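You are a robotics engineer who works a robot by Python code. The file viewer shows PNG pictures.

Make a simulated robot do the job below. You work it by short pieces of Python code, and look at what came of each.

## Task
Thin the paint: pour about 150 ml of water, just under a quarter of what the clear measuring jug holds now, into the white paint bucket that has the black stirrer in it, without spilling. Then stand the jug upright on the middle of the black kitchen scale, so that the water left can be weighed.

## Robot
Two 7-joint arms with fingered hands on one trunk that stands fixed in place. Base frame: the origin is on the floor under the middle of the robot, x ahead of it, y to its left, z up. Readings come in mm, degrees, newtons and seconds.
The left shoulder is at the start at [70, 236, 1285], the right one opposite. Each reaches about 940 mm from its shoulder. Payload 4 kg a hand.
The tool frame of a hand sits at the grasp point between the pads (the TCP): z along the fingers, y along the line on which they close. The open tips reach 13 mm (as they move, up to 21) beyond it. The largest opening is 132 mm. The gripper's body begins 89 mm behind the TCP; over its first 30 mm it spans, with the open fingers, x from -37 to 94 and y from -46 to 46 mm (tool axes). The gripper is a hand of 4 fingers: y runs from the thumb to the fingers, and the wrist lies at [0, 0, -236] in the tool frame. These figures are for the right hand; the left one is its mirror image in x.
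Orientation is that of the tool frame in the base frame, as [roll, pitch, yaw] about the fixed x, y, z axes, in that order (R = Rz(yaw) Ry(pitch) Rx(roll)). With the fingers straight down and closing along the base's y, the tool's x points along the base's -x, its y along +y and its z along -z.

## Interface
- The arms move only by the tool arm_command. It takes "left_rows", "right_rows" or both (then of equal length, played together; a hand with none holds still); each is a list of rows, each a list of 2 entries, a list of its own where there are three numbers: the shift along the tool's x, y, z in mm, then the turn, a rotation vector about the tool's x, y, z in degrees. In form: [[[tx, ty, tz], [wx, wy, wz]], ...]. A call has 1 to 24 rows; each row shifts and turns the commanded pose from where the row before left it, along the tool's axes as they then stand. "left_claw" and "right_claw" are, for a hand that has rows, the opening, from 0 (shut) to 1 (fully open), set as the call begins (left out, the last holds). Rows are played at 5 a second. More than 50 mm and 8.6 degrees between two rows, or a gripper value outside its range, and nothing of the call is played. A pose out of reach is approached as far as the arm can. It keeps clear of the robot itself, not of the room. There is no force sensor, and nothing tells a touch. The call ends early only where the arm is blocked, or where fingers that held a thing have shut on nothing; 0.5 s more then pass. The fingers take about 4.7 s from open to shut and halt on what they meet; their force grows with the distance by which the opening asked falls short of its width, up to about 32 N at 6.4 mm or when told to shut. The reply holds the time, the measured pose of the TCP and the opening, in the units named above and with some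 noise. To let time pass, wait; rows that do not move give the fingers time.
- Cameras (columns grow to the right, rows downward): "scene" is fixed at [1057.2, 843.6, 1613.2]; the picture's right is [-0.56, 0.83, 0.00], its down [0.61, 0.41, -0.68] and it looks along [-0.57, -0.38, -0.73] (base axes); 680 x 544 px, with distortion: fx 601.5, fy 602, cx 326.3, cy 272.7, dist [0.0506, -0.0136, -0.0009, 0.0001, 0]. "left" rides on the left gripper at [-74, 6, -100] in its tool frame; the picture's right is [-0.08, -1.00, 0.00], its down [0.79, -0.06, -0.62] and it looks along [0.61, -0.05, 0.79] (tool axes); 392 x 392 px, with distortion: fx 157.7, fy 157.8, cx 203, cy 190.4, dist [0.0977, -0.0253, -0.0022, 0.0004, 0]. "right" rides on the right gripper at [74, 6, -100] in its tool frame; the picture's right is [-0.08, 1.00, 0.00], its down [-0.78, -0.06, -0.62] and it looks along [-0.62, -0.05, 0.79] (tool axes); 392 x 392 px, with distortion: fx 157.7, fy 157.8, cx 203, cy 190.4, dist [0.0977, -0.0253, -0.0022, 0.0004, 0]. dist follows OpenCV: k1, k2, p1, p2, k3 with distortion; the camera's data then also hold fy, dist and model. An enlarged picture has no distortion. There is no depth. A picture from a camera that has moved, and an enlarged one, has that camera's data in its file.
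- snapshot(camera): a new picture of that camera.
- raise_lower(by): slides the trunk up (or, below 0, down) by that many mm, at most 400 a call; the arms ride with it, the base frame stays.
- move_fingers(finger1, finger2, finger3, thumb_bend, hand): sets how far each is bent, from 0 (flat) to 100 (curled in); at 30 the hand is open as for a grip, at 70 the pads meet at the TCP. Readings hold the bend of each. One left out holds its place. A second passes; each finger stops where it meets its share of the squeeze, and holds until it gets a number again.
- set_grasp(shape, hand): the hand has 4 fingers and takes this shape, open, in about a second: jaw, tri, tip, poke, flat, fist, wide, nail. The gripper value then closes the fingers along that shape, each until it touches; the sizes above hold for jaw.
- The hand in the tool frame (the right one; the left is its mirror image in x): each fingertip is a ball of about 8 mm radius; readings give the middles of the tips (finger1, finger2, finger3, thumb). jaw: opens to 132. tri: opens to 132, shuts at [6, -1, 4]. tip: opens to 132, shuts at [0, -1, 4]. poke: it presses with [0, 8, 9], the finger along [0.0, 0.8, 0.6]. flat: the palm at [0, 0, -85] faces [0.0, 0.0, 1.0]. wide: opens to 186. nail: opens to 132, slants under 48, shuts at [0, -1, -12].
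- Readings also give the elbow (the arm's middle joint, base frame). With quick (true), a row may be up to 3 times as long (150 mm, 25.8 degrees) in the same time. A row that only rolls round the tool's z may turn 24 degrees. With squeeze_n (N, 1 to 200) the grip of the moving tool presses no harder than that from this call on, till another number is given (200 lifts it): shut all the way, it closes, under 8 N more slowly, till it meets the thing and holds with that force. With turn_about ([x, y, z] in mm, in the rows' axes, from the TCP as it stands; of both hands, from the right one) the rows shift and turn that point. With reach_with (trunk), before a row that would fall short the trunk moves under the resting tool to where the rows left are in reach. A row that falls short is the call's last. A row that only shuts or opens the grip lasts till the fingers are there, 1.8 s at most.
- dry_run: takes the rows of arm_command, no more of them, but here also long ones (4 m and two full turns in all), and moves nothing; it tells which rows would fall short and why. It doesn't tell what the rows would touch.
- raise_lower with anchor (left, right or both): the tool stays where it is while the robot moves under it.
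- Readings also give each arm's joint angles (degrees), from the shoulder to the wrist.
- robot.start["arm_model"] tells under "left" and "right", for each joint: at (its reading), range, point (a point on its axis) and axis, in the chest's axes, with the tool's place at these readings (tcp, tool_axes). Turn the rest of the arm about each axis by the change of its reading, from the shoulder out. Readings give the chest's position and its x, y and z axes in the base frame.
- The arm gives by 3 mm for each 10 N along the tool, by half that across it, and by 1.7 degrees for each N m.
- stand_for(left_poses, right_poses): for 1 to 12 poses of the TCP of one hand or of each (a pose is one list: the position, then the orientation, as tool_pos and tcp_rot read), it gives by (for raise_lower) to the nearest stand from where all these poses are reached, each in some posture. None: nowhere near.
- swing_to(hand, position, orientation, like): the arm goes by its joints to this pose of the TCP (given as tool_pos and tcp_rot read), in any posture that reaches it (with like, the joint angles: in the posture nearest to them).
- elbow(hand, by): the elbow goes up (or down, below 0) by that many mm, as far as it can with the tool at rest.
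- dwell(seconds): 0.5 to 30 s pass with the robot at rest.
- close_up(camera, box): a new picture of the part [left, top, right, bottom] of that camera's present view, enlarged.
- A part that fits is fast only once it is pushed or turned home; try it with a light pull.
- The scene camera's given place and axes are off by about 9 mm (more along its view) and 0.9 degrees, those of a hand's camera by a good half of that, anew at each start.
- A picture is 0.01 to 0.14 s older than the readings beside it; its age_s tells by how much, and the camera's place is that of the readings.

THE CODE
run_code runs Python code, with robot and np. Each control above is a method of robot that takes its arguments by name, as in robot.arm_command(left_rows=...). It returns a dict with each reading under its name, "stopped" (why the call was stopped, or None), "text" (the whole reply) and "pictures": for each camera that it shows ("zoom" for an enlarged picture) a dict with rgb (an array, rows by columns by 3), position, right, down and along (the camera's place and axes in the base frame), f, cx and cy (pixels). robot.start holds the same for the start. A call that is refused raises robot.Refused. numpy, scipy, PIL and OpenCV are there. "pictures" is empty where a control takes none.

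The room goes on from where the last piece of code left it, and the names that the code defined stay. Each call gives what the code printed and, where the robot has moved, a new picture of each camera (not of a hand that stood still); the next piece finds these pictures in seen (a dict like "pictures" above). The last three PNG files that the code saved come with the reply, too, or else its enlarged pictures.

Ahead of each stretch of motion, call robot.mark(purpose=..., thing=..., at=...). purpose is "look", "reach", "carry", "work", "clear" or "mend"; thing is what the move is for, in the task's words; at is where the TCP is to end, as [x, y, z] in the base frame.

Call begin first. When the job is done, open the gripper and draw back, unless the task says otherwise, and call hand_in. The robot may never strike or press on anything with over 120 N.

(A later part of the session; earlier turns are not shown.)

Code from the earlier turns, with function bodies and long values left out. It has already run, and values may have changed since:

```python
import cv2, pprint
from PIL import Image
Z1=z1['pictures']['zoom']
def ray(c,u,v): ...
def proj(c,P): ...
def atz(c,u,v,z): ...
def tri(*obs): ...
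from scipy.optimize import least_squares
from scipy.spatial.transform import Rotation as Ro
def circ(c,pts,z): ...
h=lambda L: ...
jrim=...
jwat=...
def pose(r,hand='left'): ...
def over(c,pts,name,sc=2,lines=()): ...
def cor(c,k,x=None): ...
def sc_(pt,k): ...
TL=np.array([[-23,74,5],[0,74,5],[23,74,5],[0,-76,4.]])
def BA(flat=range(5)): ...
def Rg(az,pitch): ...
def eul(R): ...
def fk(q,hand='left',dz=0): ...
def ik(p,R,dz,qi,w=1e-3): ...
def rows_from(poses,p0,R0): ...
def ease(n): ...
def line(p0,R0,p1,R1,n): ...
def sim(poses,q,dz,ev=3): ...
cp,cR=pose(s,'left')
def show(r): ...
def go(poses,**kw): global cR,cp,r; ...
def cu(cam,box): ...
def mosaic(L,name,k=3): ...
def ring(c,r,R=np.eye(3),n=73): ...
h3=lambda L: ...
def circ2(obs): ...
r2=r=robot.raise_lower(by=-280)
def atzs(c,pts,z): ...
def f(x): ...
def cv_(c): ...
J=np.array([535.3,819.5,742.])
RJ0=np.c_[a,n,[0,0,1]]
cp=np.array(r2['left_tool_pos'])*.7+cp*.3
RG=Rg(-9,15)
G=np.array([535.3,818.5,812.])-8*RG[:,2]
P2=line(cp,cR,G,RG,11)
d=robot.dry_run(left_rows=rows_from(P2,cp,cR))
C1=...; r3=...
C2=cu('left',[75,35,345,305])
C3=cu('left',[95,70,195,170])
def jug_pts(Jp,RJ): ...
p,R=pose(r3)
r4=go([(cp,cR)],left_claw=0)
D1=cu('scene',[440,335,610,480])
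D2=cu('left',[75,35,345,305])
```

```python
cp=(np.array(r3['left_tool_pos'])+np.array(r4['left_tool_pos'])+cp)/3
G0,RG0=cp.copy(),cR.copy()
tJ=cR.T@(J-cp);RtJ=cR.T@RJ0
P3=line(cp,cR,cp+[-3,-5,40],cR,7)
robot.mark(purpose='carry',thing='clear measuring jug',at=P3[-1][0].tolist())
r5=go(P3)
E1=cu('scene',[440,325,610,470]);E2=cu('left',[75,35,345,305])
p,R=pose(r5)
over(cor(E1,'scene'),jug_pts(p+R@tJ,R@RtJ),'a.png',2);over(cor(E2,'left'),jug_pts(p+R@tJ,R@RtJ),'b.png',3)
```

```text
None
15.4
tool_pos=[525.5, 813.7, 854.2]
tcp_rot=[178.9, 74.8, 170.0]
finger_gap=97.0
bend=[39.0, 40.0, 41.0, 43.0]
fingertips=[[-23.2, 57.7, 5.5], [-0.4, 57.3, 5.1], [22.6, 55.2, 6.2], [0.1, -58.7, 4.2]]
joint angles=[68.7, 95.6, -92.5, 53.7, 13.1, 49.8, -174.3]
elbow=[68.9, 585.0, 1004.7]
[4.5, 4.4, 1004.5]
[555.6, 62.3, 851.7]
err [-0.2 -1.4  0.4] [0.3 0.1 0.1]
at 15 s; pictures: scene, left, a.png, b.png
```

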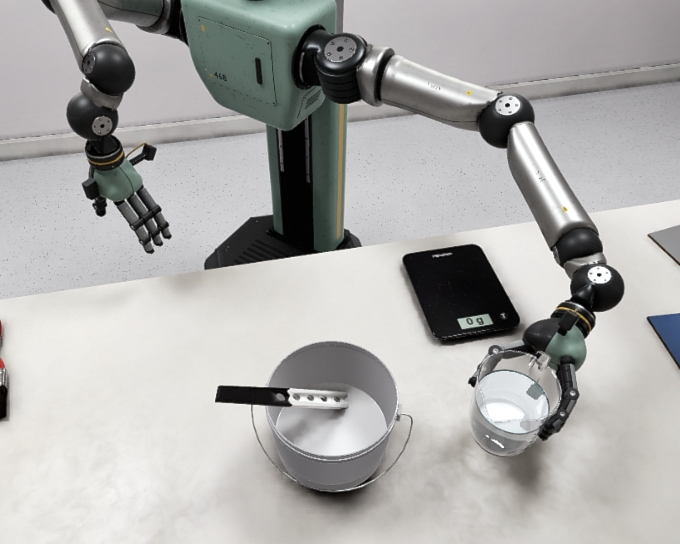

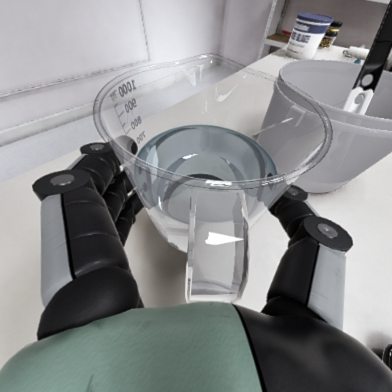

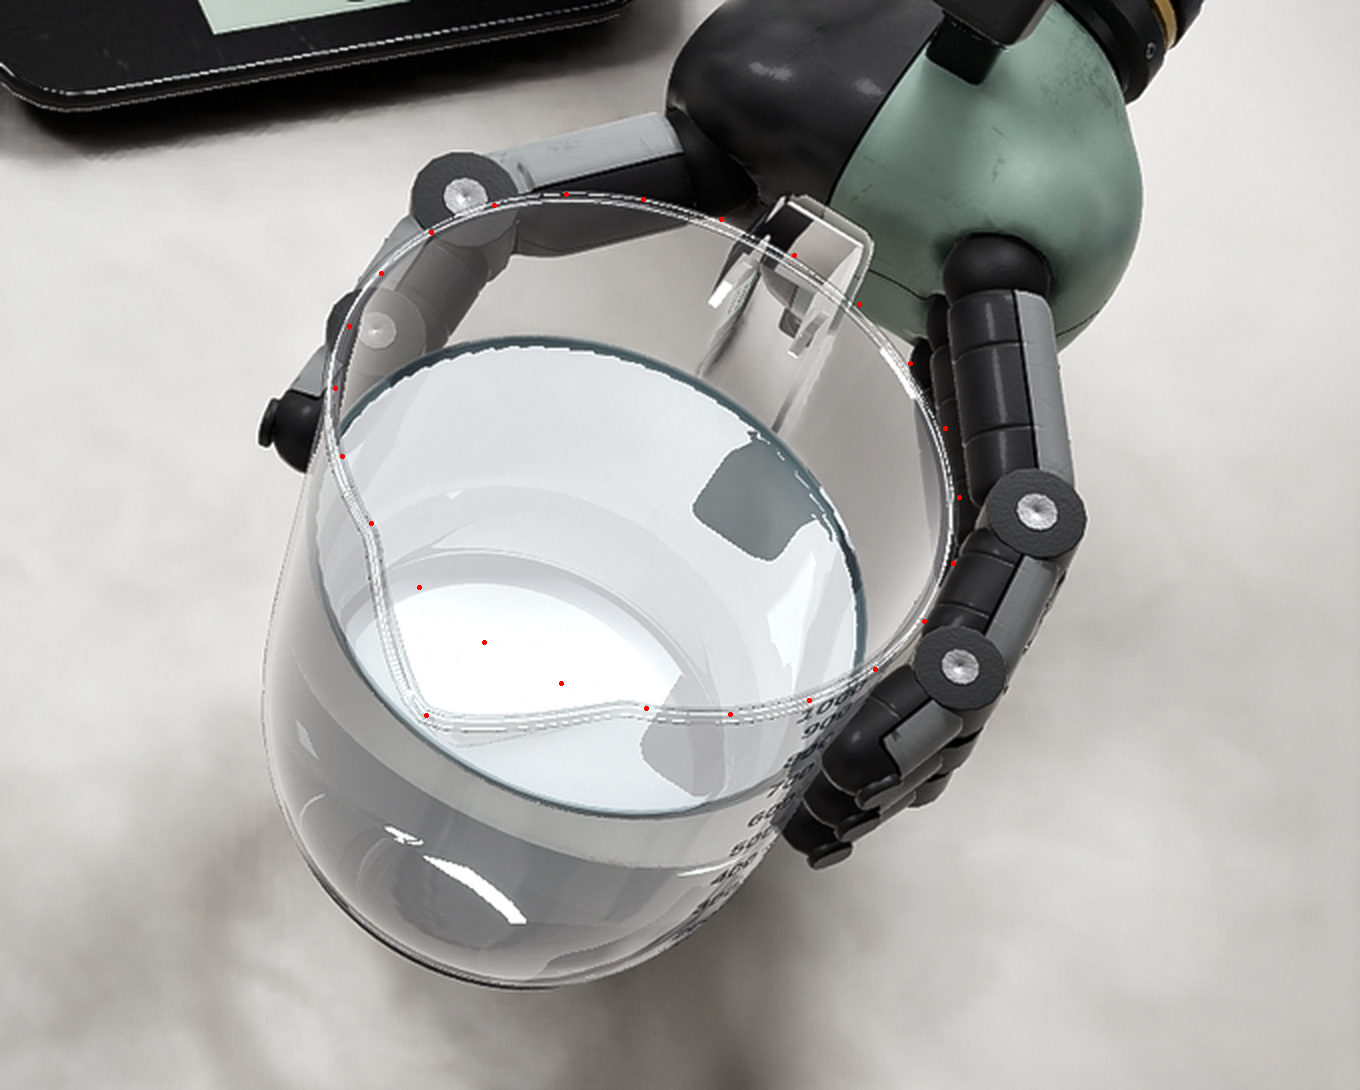

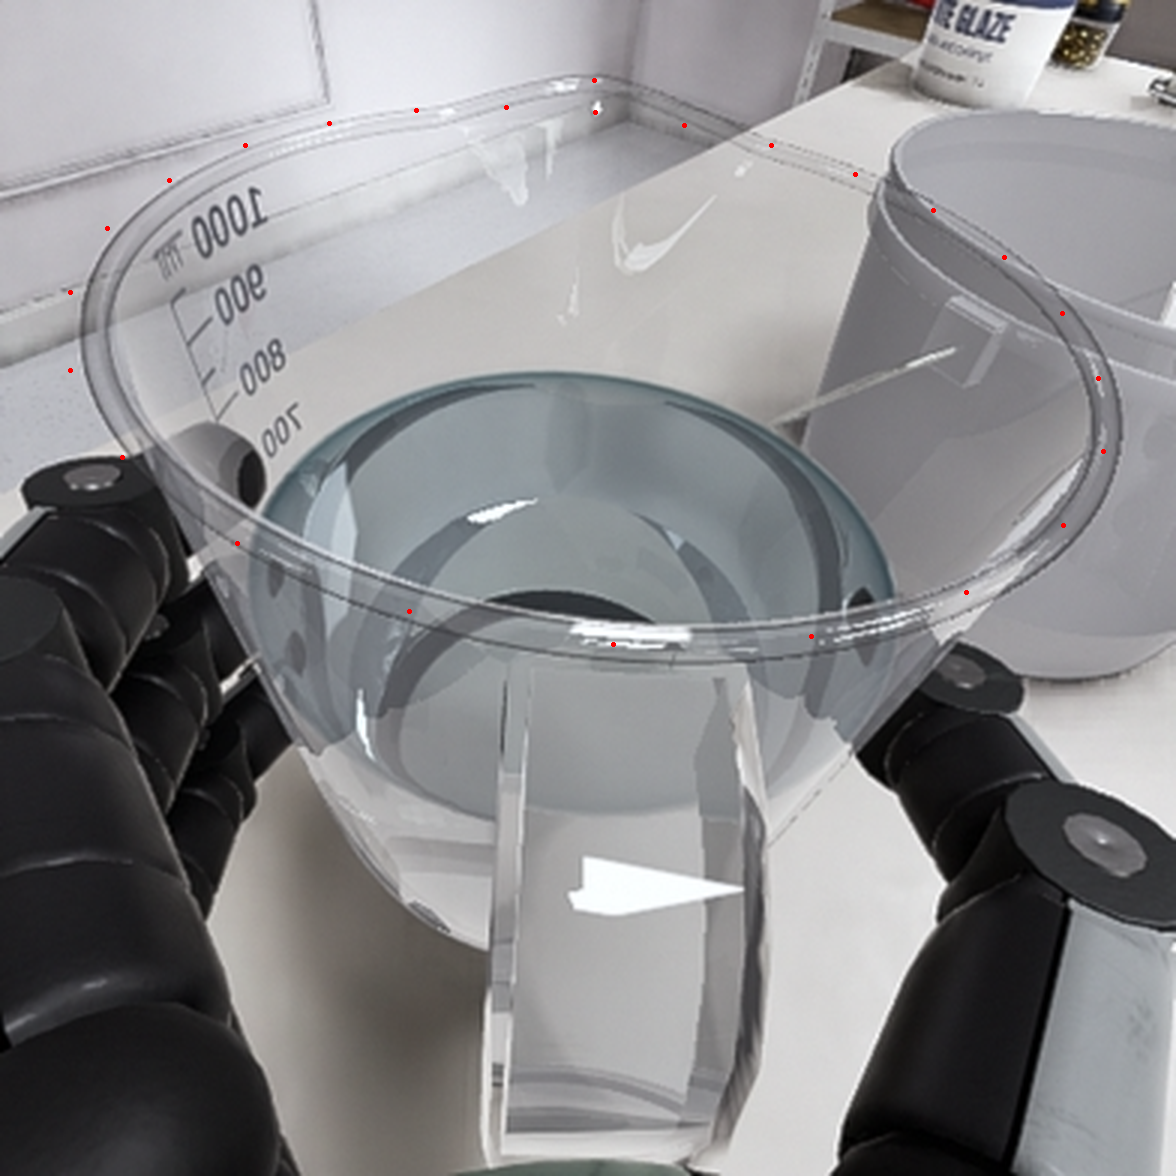

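```python
from scipy.optimize import brentq
rin=lambda hh:51.6+(hh-88.5)*0.08
def hit(c,uv,Jp,RJ,dr=0,far=True):
    o_,d=ray(c,*uv);o_=(o_-Jp)@RJ;d=d@RJ
    k=0.08;r0=rin(o_[2])+dr
    A=d[0]**2+d[1]**2-(k*d[2])**2;B=2*(o_[0]*d[0]+o_[1]*d[1]-r0*k*d[2]);C=o_[0]**2+o_[1]**2-r0**2
    t=(-B+(1 if far else -1)*np.sqrt(max(B*B-4*A*C,0)))/(2*A);return o_+t*d
# camera pose in the jug frame from the rim (C2)
rimC=h3([(340,133),(250,160),(160,215),(97,310),(110,415),(200,510),(350,587),(520,630),(720,641),(900,613),(1030,550),(1104,440),(1075,330),(980,243),(860,182)])
def fitjug(c,rim,tip,Jp,RJ,rot=False):
    def f(x):
        R=RJ@Ro.from_rotvec(x[3:],degrees=True).as_matrix();P=Jp+RJ@x[:3]
        out=[]
        for uv in rim:
            o_,d=ray(c,*uv);o_=(o_-P)@R;d=d@R;q=o_+d*(130.5-o_[2])/d[2];out.append(np.hypot(*q[:2])-55.9)
        return np.r_[out,x[:3]*.2,x[3:]*(0.5 if rot else 20)]
    o_=least_squares(f,np.zeros(6));x=o_.x
    with np.printoptions(precision=2):print('jug fit',x,np.abs(o_.fun[:-6]).max())
    return Jp+RJ@x[:3],RJ@Ro.from_rotvec(x[3:],degrees=True).as_matrix()
c2=cor(C2,'left');c3=dict(c2,f=C3['f'],cx=C3['cx'],cy=C3['cy']);print(C2['position'],C3['position'])
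Jc,Rc=fitjug(c2,rimC,None,J,RJ0)
for v,uv in[(1000,(188,320)),(950,(235,442)),(900,(279,553)),(850,(319,657)),(800,(356,751)),(750,(390,838)),(700,(422,920)),(650,(452,992))]:
    print(v,hit(c3,sc_(uv,3),Jc,Rc,1.5))
for uv in[(1150,621),(950,652),(800,705),(650,783),(540,890),(480,985)]:print('w',hit(c3,sc_(uv,3),Jc,Rc))
for uv in[(700,400),(800,462),(870,540),(890,590)]:print('w',hit(c2,sc_(uv,3),Jc,Rc))
gx,gy,gz=np.meshgrid(np.arange(-58,76,1.)+.5,np.arange(-58,58,1.)+.5,np.arange(2,131,1.)+.5,indexing='ij')
ang=np.abs(np.degrees(np.arctan2(gy,gx)));ext=19*np.clip(1-ang/28,0,1)**1.3*np.clip((gz-100)/30.5,0,1)**1.5
m=np.hypot(gx,gy)<rin(gz)+ext;VX=np.c_[gx[m],gy[m],gz[m]];del gx,gy,gz,ang,ext,m
def vol(h0,tilt):
    return np.clip(h0+np.tan(np.radians(tilt))*VX[:,0]-VX[:,2]+.5,0,1).sum()/1000
print([(hh,round(vol(hh,0))) for hh in(68,70,86,88,90,95,106,117,127)])
for t in range(24,46,2):
    h0=131-74.5*np.tan(np.radians(t));print(t,round(h0,1),round(vol(h0,t)))
```

```text
[453.5 837.7 914.2] [453.5 837.7 914.2]
jug fit [ 1.34 -1.35  1.01 -0.    0.   -0.  ] 0.5667992984722332
1000 [  3.9  56.  126.7]
950 [  3.5  55.6 121.3]
900 [  3.1  55.2 115.9]
850 [  2.6  54.8 110.4]
800 [  2.2  54.4 105. ]
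750 [ 1.8 54.  99.7]
700 [ 1.4 53.5 94.2]
650 [ 1.2 53.1 88.9]
w [49.9 13.  87.8]
w [43.4 27.8 87.9]
w [35.2 37.7 87.9]
w [23.6 45.9 88.7]
w [11.5 50.3 88.8]
w [ 1.9 51.6 89. ]
w [ 45.  -25.1  87.7]
w [ 28.  -43.2  86.8]
w [  5.8 -51.2  87.7]
w [ -6.8 -51.1  88.5]
[(68, 465), (70, 481), (86, 610), (88, 627), (90, 643), (95, 686), (106, 781), (117, 881), (127, 977)]
24 97.8 717
26 94.7 690
28 91.4 663
30 88.0 635
32 84.4 606
34 80.7 576
36 76.9 546
38 72.8 514
40 68.5 481
42 63.9 446
44 59.1 410
at 15 s; pictures: none, as the robot has not moved
```

```python
B=np.array([667,592.5]);TIP=np.array([75,0,130.5])
def RJ_(az,tilt):return (Ro.from_euler('z',az,degrees=True)*Ro.from_euler('y',tilt,degrees=True)).as_matrix()
def tool_for(tip,az,tilt):
    RJ=RJ_(az,tilt);Jp=np.array(tip)-RJ@TIP;R=RJ@RtJ.T;return Jp-R@tJ,R
SUR=[]
for hh in np.arange(0,131,3.):
    for an in np.arange(-180,180,4.):
        rr=rin(hh)+2+19*np.clip(1-abs(an)/28,0,1)*np.clip((hh-95)/35.5,0,1);SUR.append([rr*np.cos(np.radians(an)),rr*np.sin(np.radians(an)),hh])
SUR=np.array(SUR)
HP=np.array([[23,57,5],[23,62,-17],[23,60,-49],[0,-59,4],[0,-62,-18],[0,-58,-49],[30,0,-90],[30,30,-90],[30,-30,-90.]])
def dB(P):
    rr=np.linalg.norm(P[:,:2]-B,axis=1);return np.hypot(np.maximum(np.abs(rr-96)-4,0),np.maximum(P[:,2]-872,0))
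def clear(p,R):
    return round(dB(p+R@tJ+SUR@(R@RtJ).T).min(),1),round(dB(p+HP@R.T).min()-12,1)
PAZ=-22
def tip_at(t):
    return np.array([np.interp(t,[24,32,42,55],[628,632,634,634]),np.interp(t,[24,32,42,55],[625,623.5,622.5,622.5]),np.interp(t,[24,32,42,55],[962,947,930,912])])
for t in(24,27,30,32,36,40,44,48,52):print(t,tip_at(t),tool_for(tip_at(t),PAZ,t)[0],clear(*tool_for(tip_at(t),PAZ,t)))
p1,R1=tool_for(tip_at(25),PAZ,25)
P4=[]
for u in ease(22):
    tl=25*np.clip((u-.35)/.65,0,1)**1.6;R=RJ_(-9+(PAZ+9)*u,tl)@RtJ.T
    c1=cp+[-20,-70,55];p=(1-u)**2*cp+2*u*(1-u)*c1+u*u*p1
    P4.append((p,R));print(p,round(tl,1),clear(p,R),np.linalg.norm((p+R@tJ+R@RtJ@TIP)[:2]-B).round())
print(robot.dry_run(left_rows=rows_from(P4+[tool_for(tip_at(t),PAZ,t) for t in(38,50)],cp,cR))['text'])
```

```text
24 [628. 625. 962.] [536.5 661.4 941.6] (np.float64(16.4), np.float64(71.8))
27 [629.5 624.4 956.4] [537.2 661.2 941.1] (np.float64(17.4), np.float64(71.0))
30 [631.  623.9 950.8] [538.  660.9 940.7] (np.float64(18.2), np.float64(70.1))
32 [632.  623.5 947. ] [538.8 660.7 940.5] (np.float64(18.4), np.float64(69.4))
36 [632.8 623.1 940.2] [539.4 660.3 940.7] (np.float64(19.8), np.float64(69.2))
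40 [633.6 622.7 933.4] [540.4 659.8 940.9] (np.float64(20.5), np.float64(68.7))
44 [634.  622.5 927.2] [541.5 659.3 941.7] (np.float64(21.5), np.float64(68.7))
48 [634.  622.5 921.7] [542.7 658.9 943.1] (np.float64(22.6), np.float64(69.2))
52 [634.  622.5 916.2] [544.3 658.2 944.4] (np.float64(23.3), np.float64(69.4))
[525.5 814.4 854.3] 0.0 (np.float64(105.2), np.float64(107.5)) 218.0
[524.9 812.2 856. ] 0.0 (np.float64(103.8), np.float64(106.5)) 216.0
[524.  808.7 858.7] 0.0 (np.float64(101.5), np.float64(104.8)) 212.0
[522.8 803.9 862.4] 0.0 (np.float64(98.3), np.float64(102.4)) 208.0
[521.5 797.8 866.9] 0.0 (np.float64(94.2), np.float64(99.5)) 202.0
[520.3 790.5 872.1] 0.0 (np.float64(89.4), np.float64(96.0)) 194.0
[519.2 782.2 877.9] 0.0 (np.float64(83.7), np.float64(92.2)) 186.0
[518.3 773.  884. ] 0.0 (np.float64(77.4), np.float64(88.3)) 177.0
[517.9 763.  890.4] 0.0 (np.float64(70.4), np.float64(84.5)) 167.0
[517.9 752.5 896.8] 0.9 (np.float64(63.1), np.float64(81.0)) 156.0
[518.4 741.6 903.2] 2.4 (np.float64(55.8), np.float64(77.9)) 144.0
[519.5 730.6 909.3] 4.5 (np.float64(48.7), np.float64(75.4)) 131.0
[521.  719.7 915.1] 6.9 (np.float64(42.1), np.float64(73.4)) 119.0
[522.9 709.1 920.4] 9.6 (np.float64(36.2), np.float64(72.0)) 106.0
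[525.1 699.1 925.3] 12.4 (np.float64(31.1), np.float64(71.2)) 94.0
[527.5 689.9 929.5] 15.3 (np.float64(26.8), np.float64(70.7)) 83.0
[529.9 681.6 933.1] 17.9 (np.float64(23.4), np.float64(70.7)) 73.0
[532.1 674.6 936.1] 20.3 (np.float64(20.8), np.float64(70.8)) 65.0
[534.  668.9 938.4] 22.3 (np.float64(18.9), np.float64(71.1)) 59.0
[535.5 664.8 940.1] 23.8 (np.float64(17.7), np.float64(71.3)) 54.0
[536.4 662.2 941.1] 24.7 (np.float64(17.0), np.float64(71.5)) 51.0
[536.7 661.4 941.4] 25.0 (np.float64(16.8), np.float64(71.6)) 50.0
every row is in reach
left fingertips at the last pose, as now bent (base frame): [[587.0, 703.0, 949.0], [567.0, 710.0, 941.0], [547.0, 716.0, 930.0], [523.0, 603.0, 941.0]]
at 15 s; pictures: scene
```

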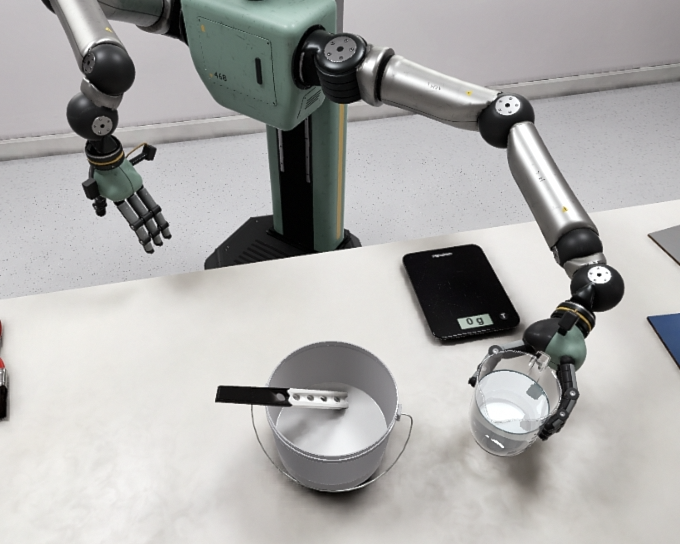

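```python
pa=np.array([np.cos(np.radians(PAZ)),np.sin(np.radians(PAZ))]);pn=np.array([-pa[1],pa[0]])
def tip_at(t,sfw=8):
    low=(SUR@RJ_(0,t).T)[:,2].min();zt=(RJ_(0,t)@TIP)[2]
    return np.r_[B+pa*sfw+pn*12,872+10+zt-low]
for t in(24,27,30,32,36,40,44):print(t,tip_at(t),tool_for(tip_at(t),PAZ,t)[0],clear(*tool_for(tip_at(t),PAZ,t)))
p1,R1=tool_for(tip_at(24),PAZ,24)
P4=[];cl=[]
for u in ease(24):
    tl=24*np.clip((u-.35)/.65,0,1)**1.6;R=RJ_(-9+(PAZ+9)*u,tl)@RtJ.T
    c1=cp+[-10,-75,112];p=(1-u)**2*cp+2*u*(1-u)*c1+u*u*p1
    P4.append((p,R));cl.append(min(clear(p,R)))
print(np.array(cl))
d=robot.dry_run(left_rows=rows_from(P4[1::2]+[tool_for(tip_at(t),PAZ,t) for t in(38,50)],cp,cR));print(d['text'])
if 'every row is in reach' in d['text'] and min(cl)>=9.5:
    robot.mark(purpose='carry',thing='clear measuring jug',at=p1.tolist())
    r6=go(P4)
    F1=cu('scene',[250,270,490,490]);F2=cu('left',[75,35,345,305])
    p,R=pose(r6)
    over(cor(F1,'scene'),jug_pts(p+R@tJ,R@RtJ),'a.png',2);over(cor(F2,'left'),list(ring([*B,871],95.9,n=37)),'b.png',3)
```

```text
24 [678.9 600.6 989.6] [587.4 637.1 969.2] (np.float64(14.1), np.float64(67.3))
27 [678.9 600.6 985.3] [586.6 637.4 970.1] (np.float64(13.0), np.float64(69.2))
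30 [678.9 600.6 980.8] [586.  637.7 970.8] (np.float64(11.8), np.float64(70.9))
32 [678.9 600.6 977.6] [585.7 637.8 971.1] (np.float64(11.0), np.float64(71.9))
36 [678.9 600.6 970.8] [585.5 637.9 971.3] (np.float64(10.0), np.float64(73.5))
40 [678.9 600.6 963.7] [585.8 637.8 971.2] (np.float64(10.0), np.float64(74.6))
44 [678.9 600.6 956.1] [586.5 637.5 970.6] (np.float64(10.7), np.float64(75.2))
[105.2 103.9 101.7  98.6  94.6  89.6  83.6  76.7  68.7  59.9  50.8  41.6
  32.6  23.9  16.1  10.7   9.5  10.2  10.8  11.7  12.6  13.4  13.9  14.1]
every row is in reach
left fingertips at the last pose, as now bent (base frame): [[632.0, 682.0, 975.0], [612.0, 689.0, 966.0], [592.0, 694.0, 955.0], [568.0, 581.0, 966.0]]
None
21.1
tool_pos=[586.7, 637.2, 969.7]
tcp_rot=[179.9, 51.1, 158.1]
finger_gap=93.8
bend=[40.0, 41.0, 42.0, 41.0]
fingertips=[[-22.4, 57.5, 4.4], [0.3, 55.9, 5.5], [22.5, 54.2, 4.5], [-1.0, -59.9, 3.8]]
joint angles=[-3.7, 127.1, -29.1, 77.3, 10.3, 47.7, -155.4]
elbow=[111.1, 520.4, 1202.3]
[3.5, 3.5, 1005.0]
[555.6, 62.1, 851.6]
err [-0.7  0.1  0.5] [ 0.  -0.1  0.2]
at 21 s; pictures: scene, left, a.png, b.png
```

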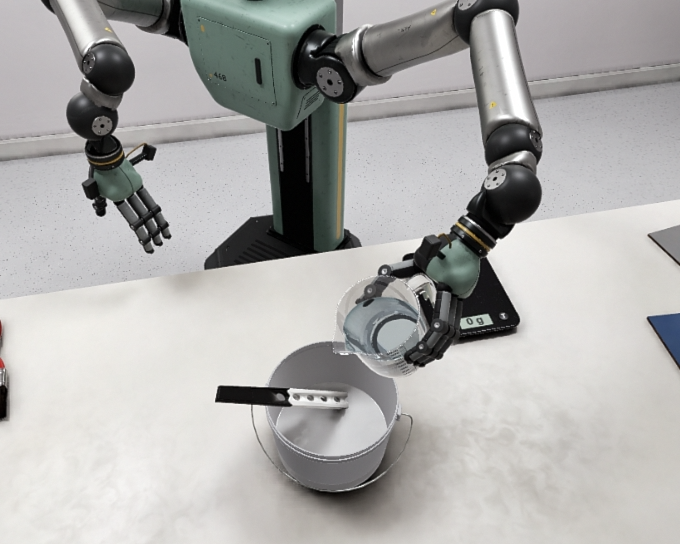

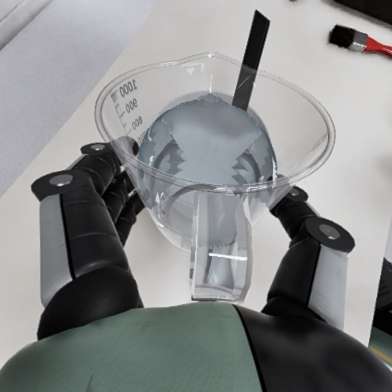

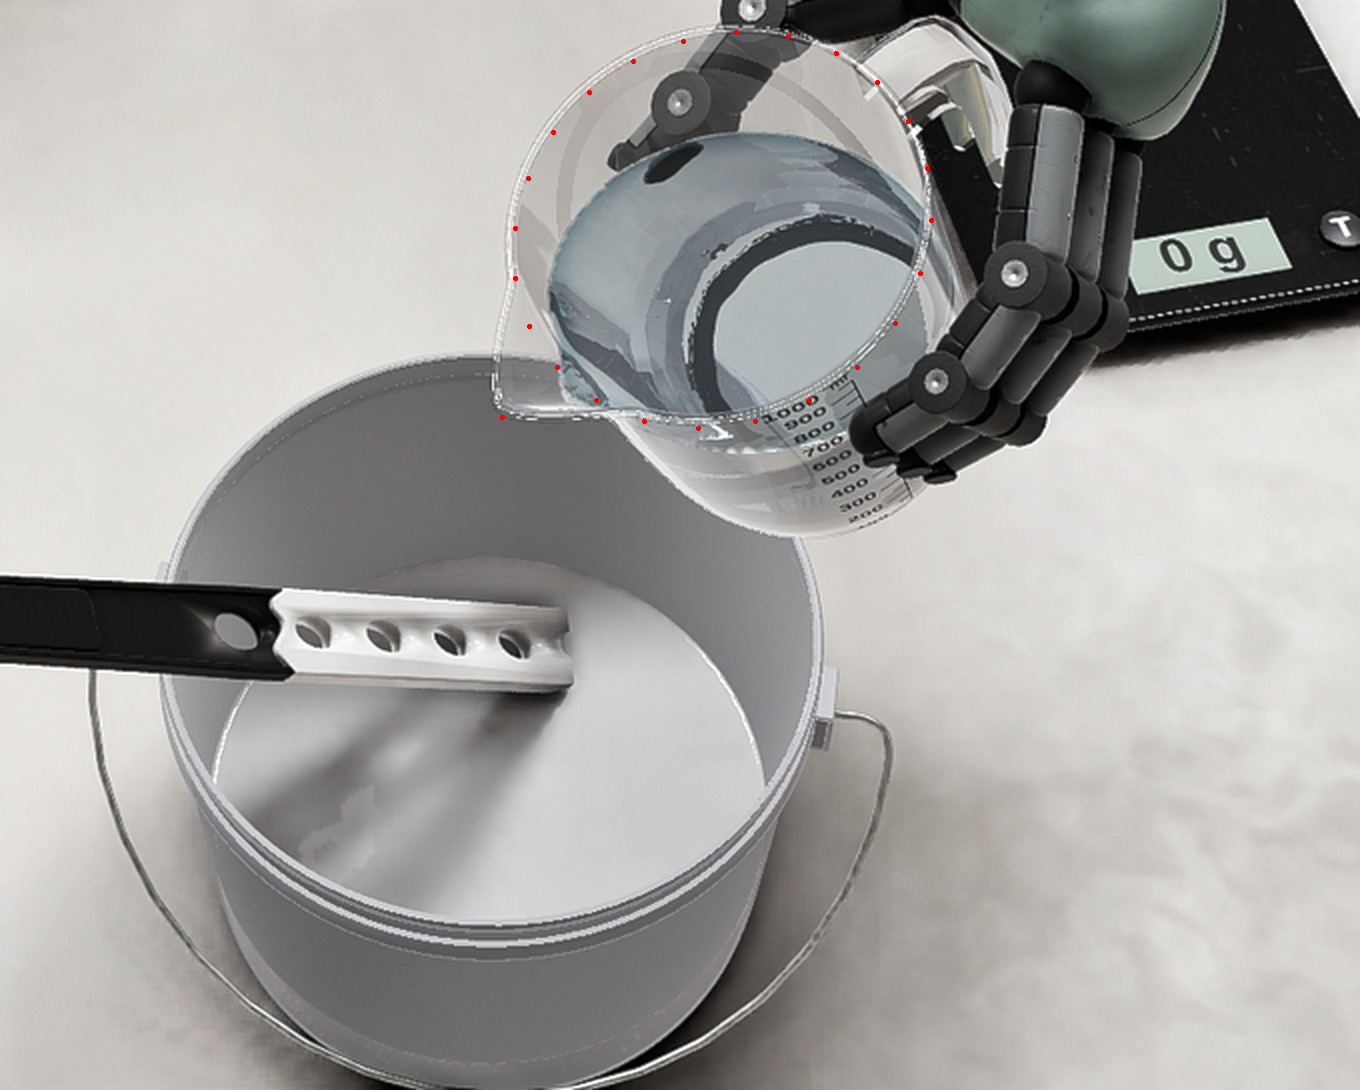

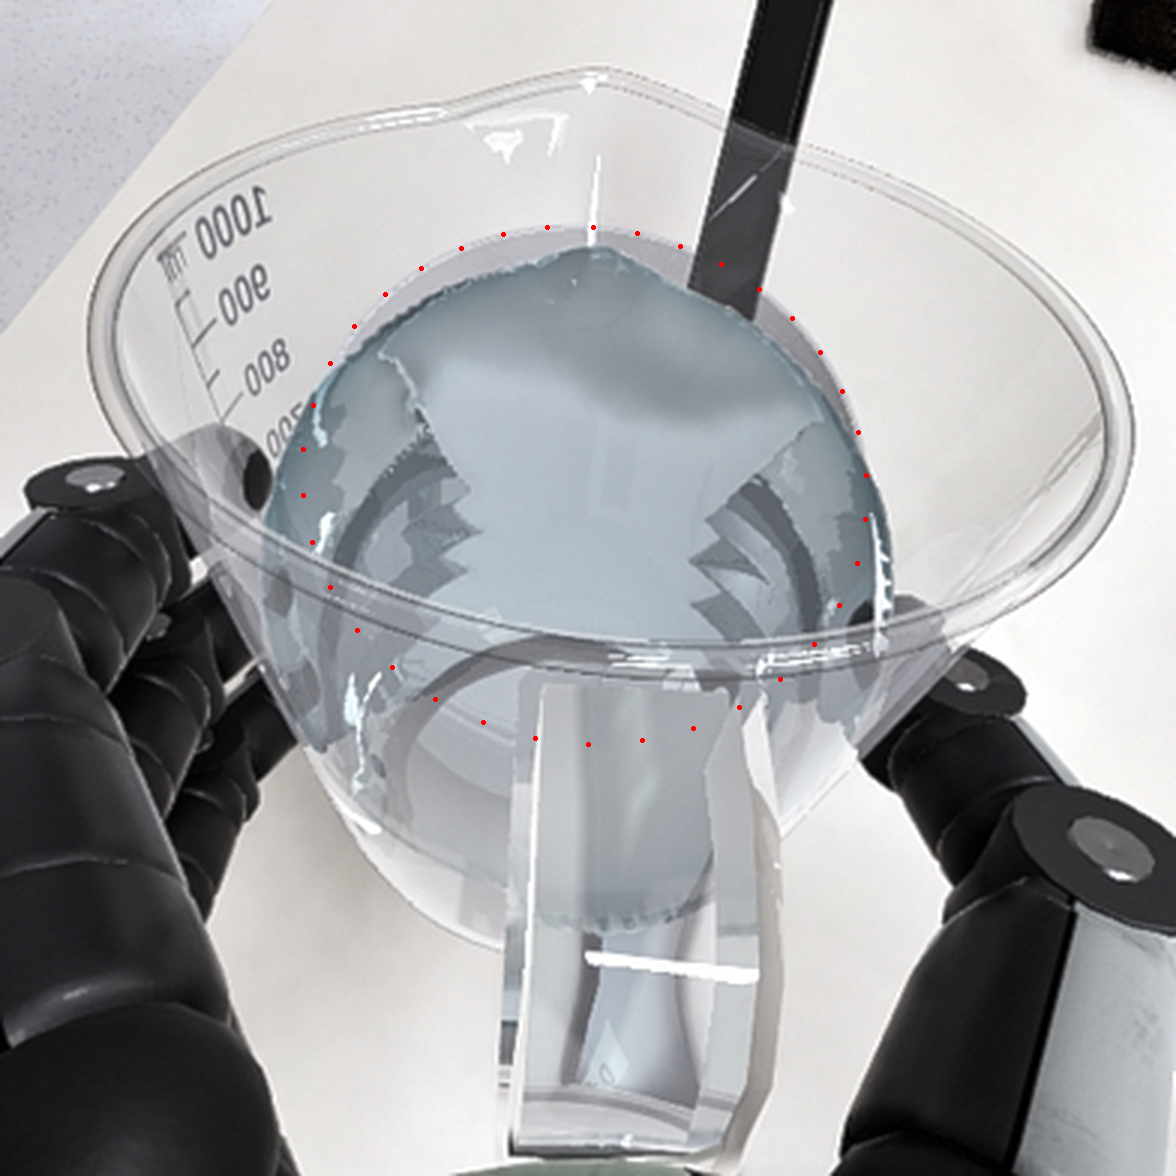

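```python
F3=cu('scene',[318,268,448,388]);mosaic([F3],'a.png',2)
rimE=h3([(340,130),(250,158),(160,216),(97,315),(110,413),(200,510),(350,587),(520,632),(720,645),(900,617),(1030,552),(1106,440),(1078,333),(980,243),(860,181)])
rimF=h3([(340,130),(250,160),(160,220),(103,320),(118,420),(200,510),(350,593),(520,643),(720,661),(900,635),(1040,567),(1118,440),(1085,333),(980,236),(860,175)])
p,R=pose(r5);fitjug(cor(E2,'left'),rimE,None,p+R@tJ,R@RtJ)
p,R=pose(r6);fitjug(cor(F2,'left'),rimF,None,p+R@tJ,R@RtJ)
for c,rr in((E2,r5),(F2,r6)):
    p,R=pose(rr);print((c['position']-p)@R, np.round(c['along']@R*100,1),np.round(c['right']@R*100,1))
```

```text
jug fit [ 1.18 -1.55 -1.19 -0.   -0.   -0.  ] 0.9893488897960552
jug fit [-0.16 -2.62  1.35 -0.   -0.01  0.  ] 1.067802439175665
[-74.6   5.9 -99.6] [61.4 -4.8 78.8] [ -7.6 -99.7  -0.1]
[ -76.5    5.7 -100.3] [61.4 -4.7 78.8] [ -7.7 -99.7   0.1]
at 22 s; pictures: a.png
```

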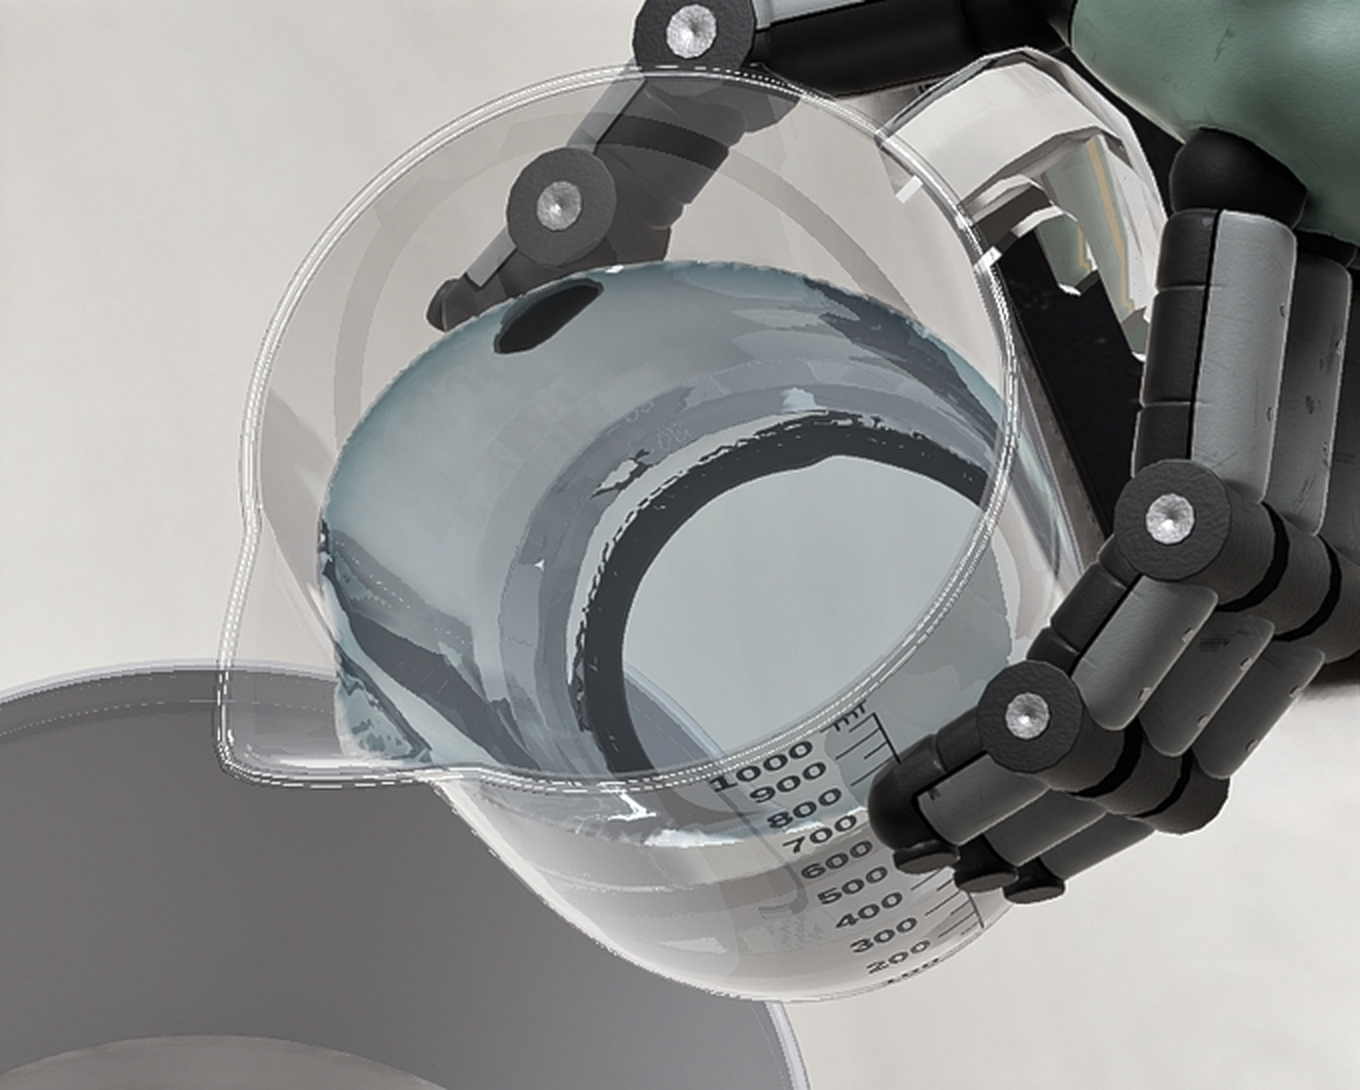

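```python
def level(c,rim,tip,wat,p,R,name=None):
    J0=p+R@tJ;R0=R@RtJ;piv=np.array([0,0,70.])
    def PR(x):
        Rr=R0@Ro.from_rotvec(x[3:6],degrees=True).as_matrix();return J0+R0@(piv+x[:3])-Rr@piv,Rr
    def f(x):
        P,Rr=PR(x);out=[]
        for uv in rim+[tip]:
            o_,d=ray(c,*uv);o_=(o_-P)@Rr;d=d@Rr;q=o_+d*(130.5-o_[2])/d[2]
            out+= [np.hypot(*q[:2])-55.9] if uv is not tip else [(q[0]-75)*.3,q[1]*.5]
        q=(atzs(c,wat,x[6])-P)@Rr;out+=list(np.hypot(q[:,0],q[:,1])-rin(q[:,2])-.25)
        return np.r_[np.array(out)/.3,x[:3]/2,x[3:6]/2]
    o_=least_squares(f,np.r_[np.zeros(6),(J0+R0@[0,0,80])[2]]);x=o_.x;P,Rr=PR(x)
    tilt=np.degrees(np.arccos(Rr[2,2]));h0=(x[6]-P[2])/Rr[2,2]
    print('fit',x,'cost',round(o_.cost,1),'tilt',round(tilt,1),'h0',round(h0,1),'V',round(vol(h0,tilt)),'head',round(x[6]-(P+Rr@TIP)[2],1),'tip',P+Rr@TIP)
    return P,Rr,x[6]
p,R=pose(r6)
level(cor(F3,'scene'),h([(690,75),(560,92),(440,145),(340,230),(275,335),(250,450),(800,95),(900,152),(975,245),(1010,360),(1000,490),(945,605),(850,700),(730,762),(600,786),(520,782)]),sc_((226,770),2),
 h([(700,261),(620,266),(540,288),(450,330),(380,390),(335,465),(790,274),(870,303),(940,345),(990,395),(700,845),(780,835),(850,815),(600,838)]),p,R);
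level(cor(F2,'left'),rimF,sc_((598,74),3),h3([(400,315),(350,358),(310,410),(280,470),(265,530),(790,355),(840,420),(875,490),(892,570),(620,932),(560,922),(680,920)]),p,R);
level(cor(Z1,'scene'),jrim,sc_((470,757),2),jwat,G0,RG0);
```

```text
fit [  1.5   1.5   3.7   1.1  -1.1   0.2 987.4] cost 60.3 tilt 22.8 h0 90.8 V 654 head -7.5 tip [680.7 600.8 994.9]
fit [ -2.5  -2.7   2.1  -0.1   0.6   1.2 982. ] cost 232.0 tilt 24.5 h0 85.1 V 606 head -10.2 tip [676.8 600.5 992.2]
fit [ -0.1  -0.3  -0.4  -0.4   0.2   1.2 830.8] cost 18.1 tilt 0.5 h0 89.2 V 636 head -41.1 tip [609.7 809.5 871.9]
at 22 s; pictures: none, as the robot has not moved
```

```python
F4=cu('left',[75,35,345,305]);F5=cu('scene',[318,268,448,388])
def diff(c1,c2,name,k):
    g1=cv2.cvtColor(c1['rgb'],cv2.COLOR_RGB2GRAY);g2=cv2.cvtColor(c2['rgb'],cv2.COLOR_RGB2GRAY)
    im=Image.fromarray(np.dstack([g1,g2,g2]));im.resize((im.width*k,im.height*k),Image.LANCZOS).save(name)
diff(F2,F4,'a.png',3);diff(F3,F5,'b.png',2)
```

```text
at 22 s; pictures: a.png, b.png
```

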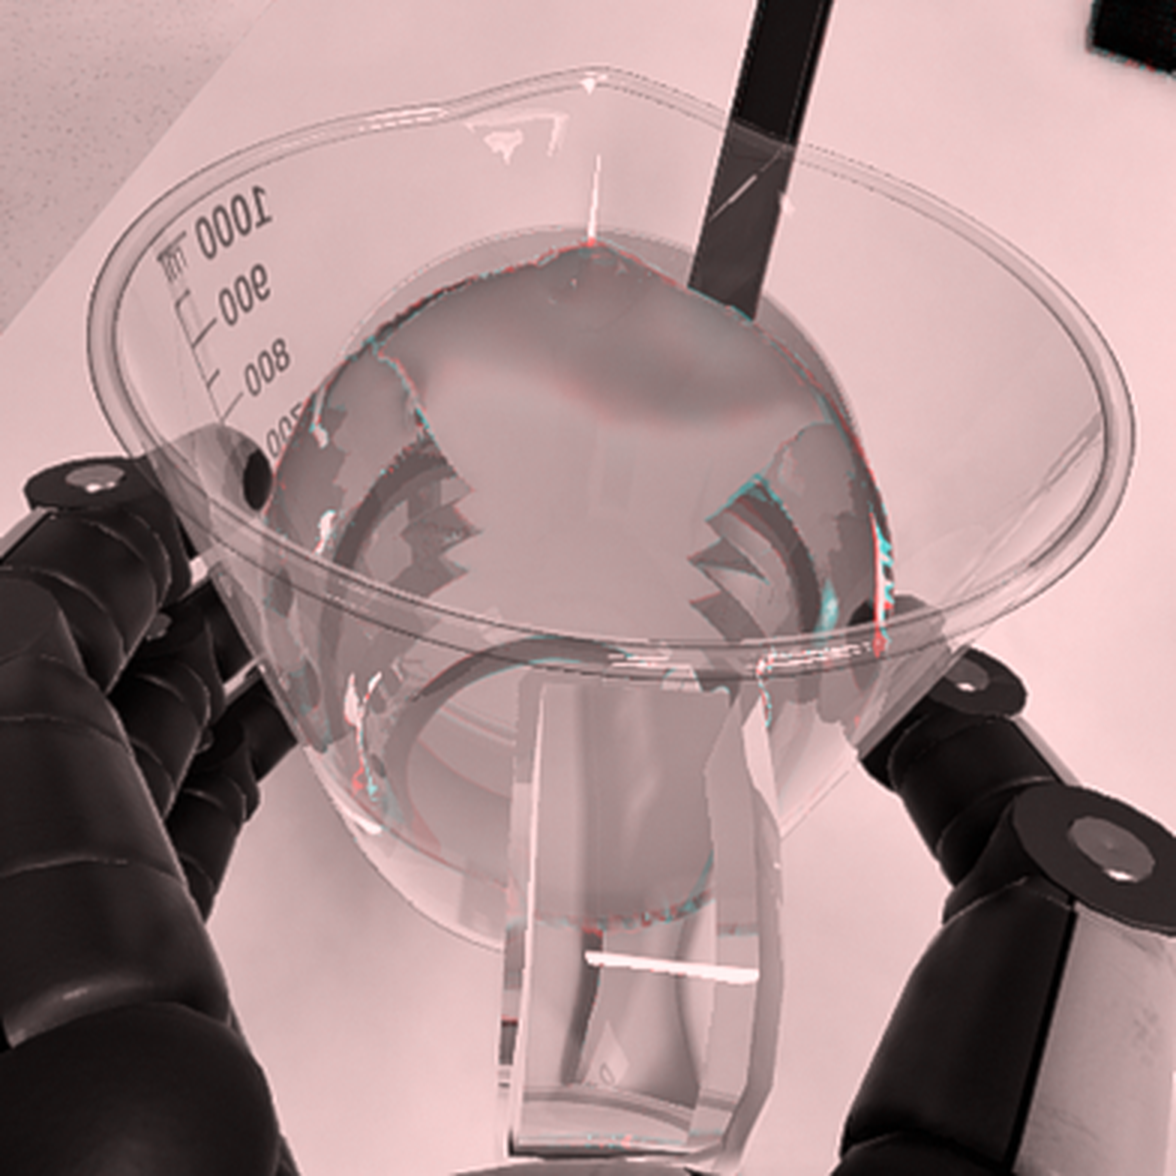

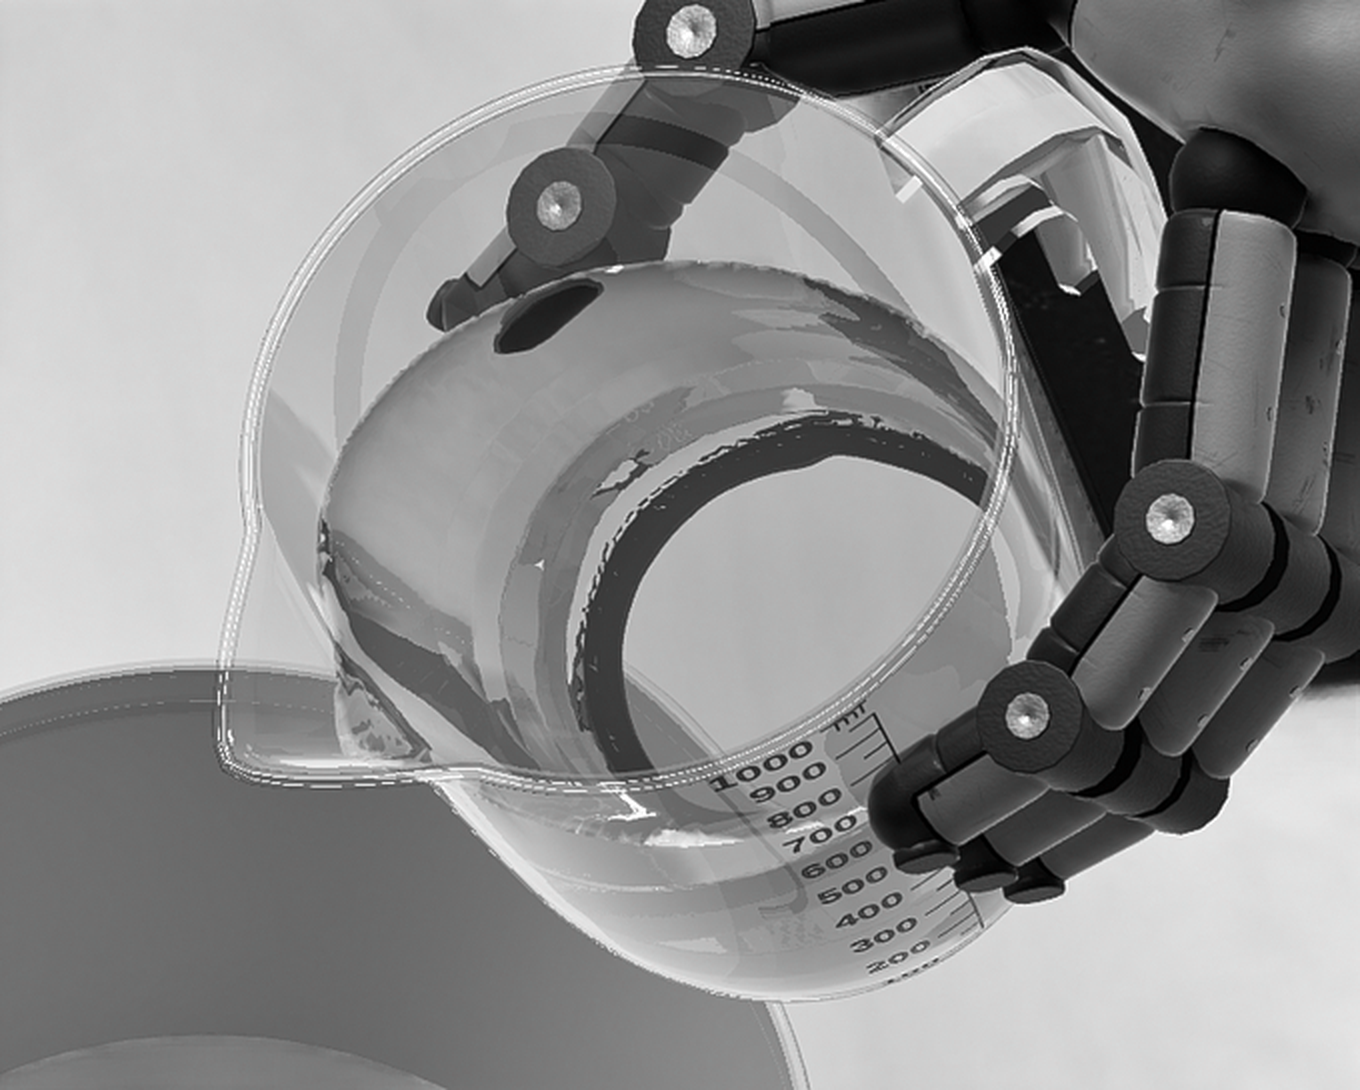

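```python
def level(c,rim,tip,wat,p,R,sr=.4,vb=True):
    J0=p+R@tJ;R0=R@RtJ;piv=np.array([0,0,70.])
    def PR(x):
        Rr=R0@Ro.from_rotvec(x[3:6],degrees=True).as_matrix();return J0+R0@(piv+x[:3])-Rr@piv,Rr
    def f(x):
        P,Rr=PR(x);out=[]
        for uv in rim+[tip]:
            o_,d=ray(c,*uv);o_=(o_-P)@Rr;d=d@Rr;q=o_+d*(130.5-o_[2])/d[2]
            out+= [np.hypot(*q[:2])-55.9] if uv is not tip else [(q[0]-75)*.1,q[1]*.5]
        q=(atzs(c,wat,x[6])-P)@Rr;out+=list(np.hypot(q[:,0],q[:,1])-rin(q[:,2])-.25-x[7])
        return np.r_[np.array(out)/.3,x[:3]/2,x[3:6]/2,x[7]/sr]
    o_=least_squares(f,np.r_[np.zeros(6),(J0+R0@[0,0,80])[2],0],loss='soft_l1');x=o_.x;P,Rr=PR(x)
    tilt=np.degrees(np.arccos(Rr[2,2]));h0=(x[6]-P[2])/Rr[2,2]
    print('fit',x,'cost',round(o_.cost,1),'tilt',round(tilt,1),'h0',round(h0,1),'V',round(vol(h0,tilt)),'head',round(x[6]-(P+Rr@TIP)[2],1),'tip',P+Rr@TIP)
    if vb:
        q=(atzs(c,wat,x[6])-P)@Rr
        print(' rim',o_.fun[:len(rim)+2]*.3,'\n wat',o_.fun[len(rim)+2:-7]*.3,'\n az',np.degrees(np.arctan2(q[:,1],q[:,0])).round())
    return P,Rr,x[6]
rimF3=h([(690,75),(560,92),(440,145),(340,230),(275,335),(250,450),(800,95),(900,152),(975,245),(1010,360),(1000,490),(945,605),(850,700),(730,762),(600,786),(520,782)])
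watF3=h([(700,261),(620,266),(540,288),(450,330),(380,390),(335,465),(790,274),(870,303),(940,345),(990,395),(700,845),(780,835),(850,815)])
watF2=h3([(400,315),(350,358),(310,410),(280,470),(265,530),(790,355),(840,420),(875,490),(892,570)])
for sr in(.01,.5):
    level(cor(F3,'scene'),rimF3,sc_((226,770),2),watF3,p,R,sr)
    level(cor(F2,'left'),rimF,sc_((598,74),3),watF2,p,R,sr)
    level(cor(Z1,'scene'),jrim,sc_((470,757),2),jwat,G0,RG0,sr)
```

```text
fit [  1.2  -0.4   0.9   0.7  -1.2   0.3 984.8   0. ] cost 28.4 tilt 22.7 h0 90.7 V 653 head -7.7 tip [678.8 600.  992.5]
 rim [-0.1 -0.3 -0.1  0.3  0.4 -0.  -0.1 -0.2 -0.4 -0.3  0.1  0.3 -0.  -0.4
 -0.5 -0.2  0.   0. ] 
 wat [ 1.1  0.9  0.1 -0.1 -0.5 -1.1  0.8  0.3  0.  -0.5  1.3  1.3  1.5] 
 az [-128. -115. -102.  -85.  -68.  -51. -143. -158. -172.  174.   55.   66.
   77.]
fit [  1.   -2.7   1.   -0.2  -0.7   1.3 980.5   0. ] cost 14.5 tilt 23.1 h0 85.9 V 613 head -11.5 tip [678.8 600.  992. ]
 rim [ 0.3 -0.  -0.6 -0.3  0.3  0.1 -0.1 -0.1  0.  -0.1 -0.3 -0.1  0.1 -0.
 -0.1  0.2  0. ] 
 wat [-0.4 -0.3  0.   0.5  0.8 -0.2 -0.1  0.8  1.5] 
 az [ 40.  53.  65.  77.  88. -45. -61. -76. -90.]
fit [ -0.3  -0.3  -0.5  -0.5   0.3   1.2 830.5  -0. ] cost 12.5 tilt 0.6 h0 89.0 V 635 head -41.1 tip [609.6 809.5 871.6]
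 rim [ 0.2  0.7 -0.5 -0.2  0.4 -0.   0.3 -0.9  0.1 -0.3 -0.1 -0.2 -0.   0.2
  0.2 -0.5 -0.   0. ] 
 wat [-0.1 -0.2 -0.  -0.3  0.6  0.2  0.3 -0.2 -0.1 -0.2  0.4  0.   0.   0.1
 -0.3 -0. ] 
 az [-142. -121. -101.  -85. -162.  177.  156.  134.  116.  103.   43.   25.
    6.  -17.  -39.  -56.]
fit [  1.2  -2.2  -1.4   0.1  -1.5   0.4 981.2   1.1] cost 19.3 tilt 22.5 h0 89.0 V 638 head -9.7 tip [677.4 599.4 990.9]
 rim [-0.1 -0.4 -0.2  0.1  0.3  0.   0.1 -0.1 -0.3 -0.3  0.1  0.2 -0.  -0.3
 -0.3  0.   0.   0. ] 
 wat [ 1.1  0.9  0.  -0.2 -0.6 -1.3  0.7  0.2 -0.2 -0.7  0.   0.1  0.2] 
 az [-128. -116. -102.  -85.  -69.  -52. -143. -158. -172.  174.   54.   66.
   77.]
fit [  1.1  -2.8   0.9  -0.1  -0.8   1.4 978.6   1.7] cost 10.7 tilt 23.1 h0 84.0 V 597 head -13.4 tip [678.9 599.9 992. ]
 rim [ 0.3  0.1 -0.4 -0.1  0.5  0.2 -0.  -0.   0.  -0.1 -0.4 -0.2  0.1 -0.
 -0.1  0.2  0. ] 
 wat [-0.1 -0.2 -0.2  0.1  0.1  0.  -0.1  0.5  0.8] 
 az [ 39.  51.  64.  76.  87. -44. -60. -74. -89.]
fit [ -0.2  -0.3  -0.4  -0.5   0.3   1.2 830.7  -0. ] cost 12.5 tilt 0.6 h0 89.0 V 635 head -41.1 tip [609.7 809.5 871.7]
 rim [ 0.2  0.7 -0.5 -0.2  0.4 -0.   0.3 -0.9  0.1 -0.2 -0.1 -0.2 -0.   0.2
  0.2 -0.5 -0.   0. ] 
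 wat [-0.1 -0.2 -0.  -0.3  0.6  0.2  0.3 -0.2 -0.1 -0.2  0.4  0.   0.1  0.1
 -0.3 -0. ] 
 az [-142. -121. -101.  -85. -162.  177.  156.  134.  116.  103.   43.   25.
    6.  -17.  -39.  -56.]
at 22 s; pictures: none, as the robot has not moved
```

```python
BOXB=[280,370,395,462];BOXJ=[305,268,445,398]
K0=cu('scene',BOXB)
ct=24
def tilt_to(t,n,hold=0,sfw=8):
    global ct
    P=[tool_for(tip_at(x,sfw),PAZ,x) for x in ct+(t-ct)*ease(n)];P+=[P[-1]]*hold
    robot.mark(purpose='work',thing='pour water from the jug into the paint bucket',at=P[-1][0].tolist())
    ct=t;return go(P)
r7=tilt_to(35,14,2)
H0=cu('scene',[250,270,490,490]);H1=cu('scene',BOXJ);H2=cu('left',[75,35,345,305])
mosaic([H0],'a.png',2);mosaic([H1],'b.png',2);mosaic([H2],'c.png',3)
```

```text
None
25.0
tool_pos=[585.6, 637.8, 971.3]
tcp_rot=[179.6, 40.3, 158.1]
finger_gap=93.7
bend=[40.0, 41.0, 42.0, 41.0]
fingertips=[[-22.4, 57.5, 4.4], [0.3, 55.9, 5.5], [22.5, 54.2, 4.5], [-1.0, -59.9, 3.8]]
joint angles=[-11.5, 133.6, -26.3, 72.9, 6.9, 54.0, -153.2]
elbow=[145.0, 496.8, 1223.2]
[3.6, 3.4, 1005.0]
[555.6, 62.1, 851.6]
err [ 0.1 -0.1 -0. ] [ 0.2 -0.4  0.4]
at 25 s; pictures: scene, left, a.png, b.png, c.png
```

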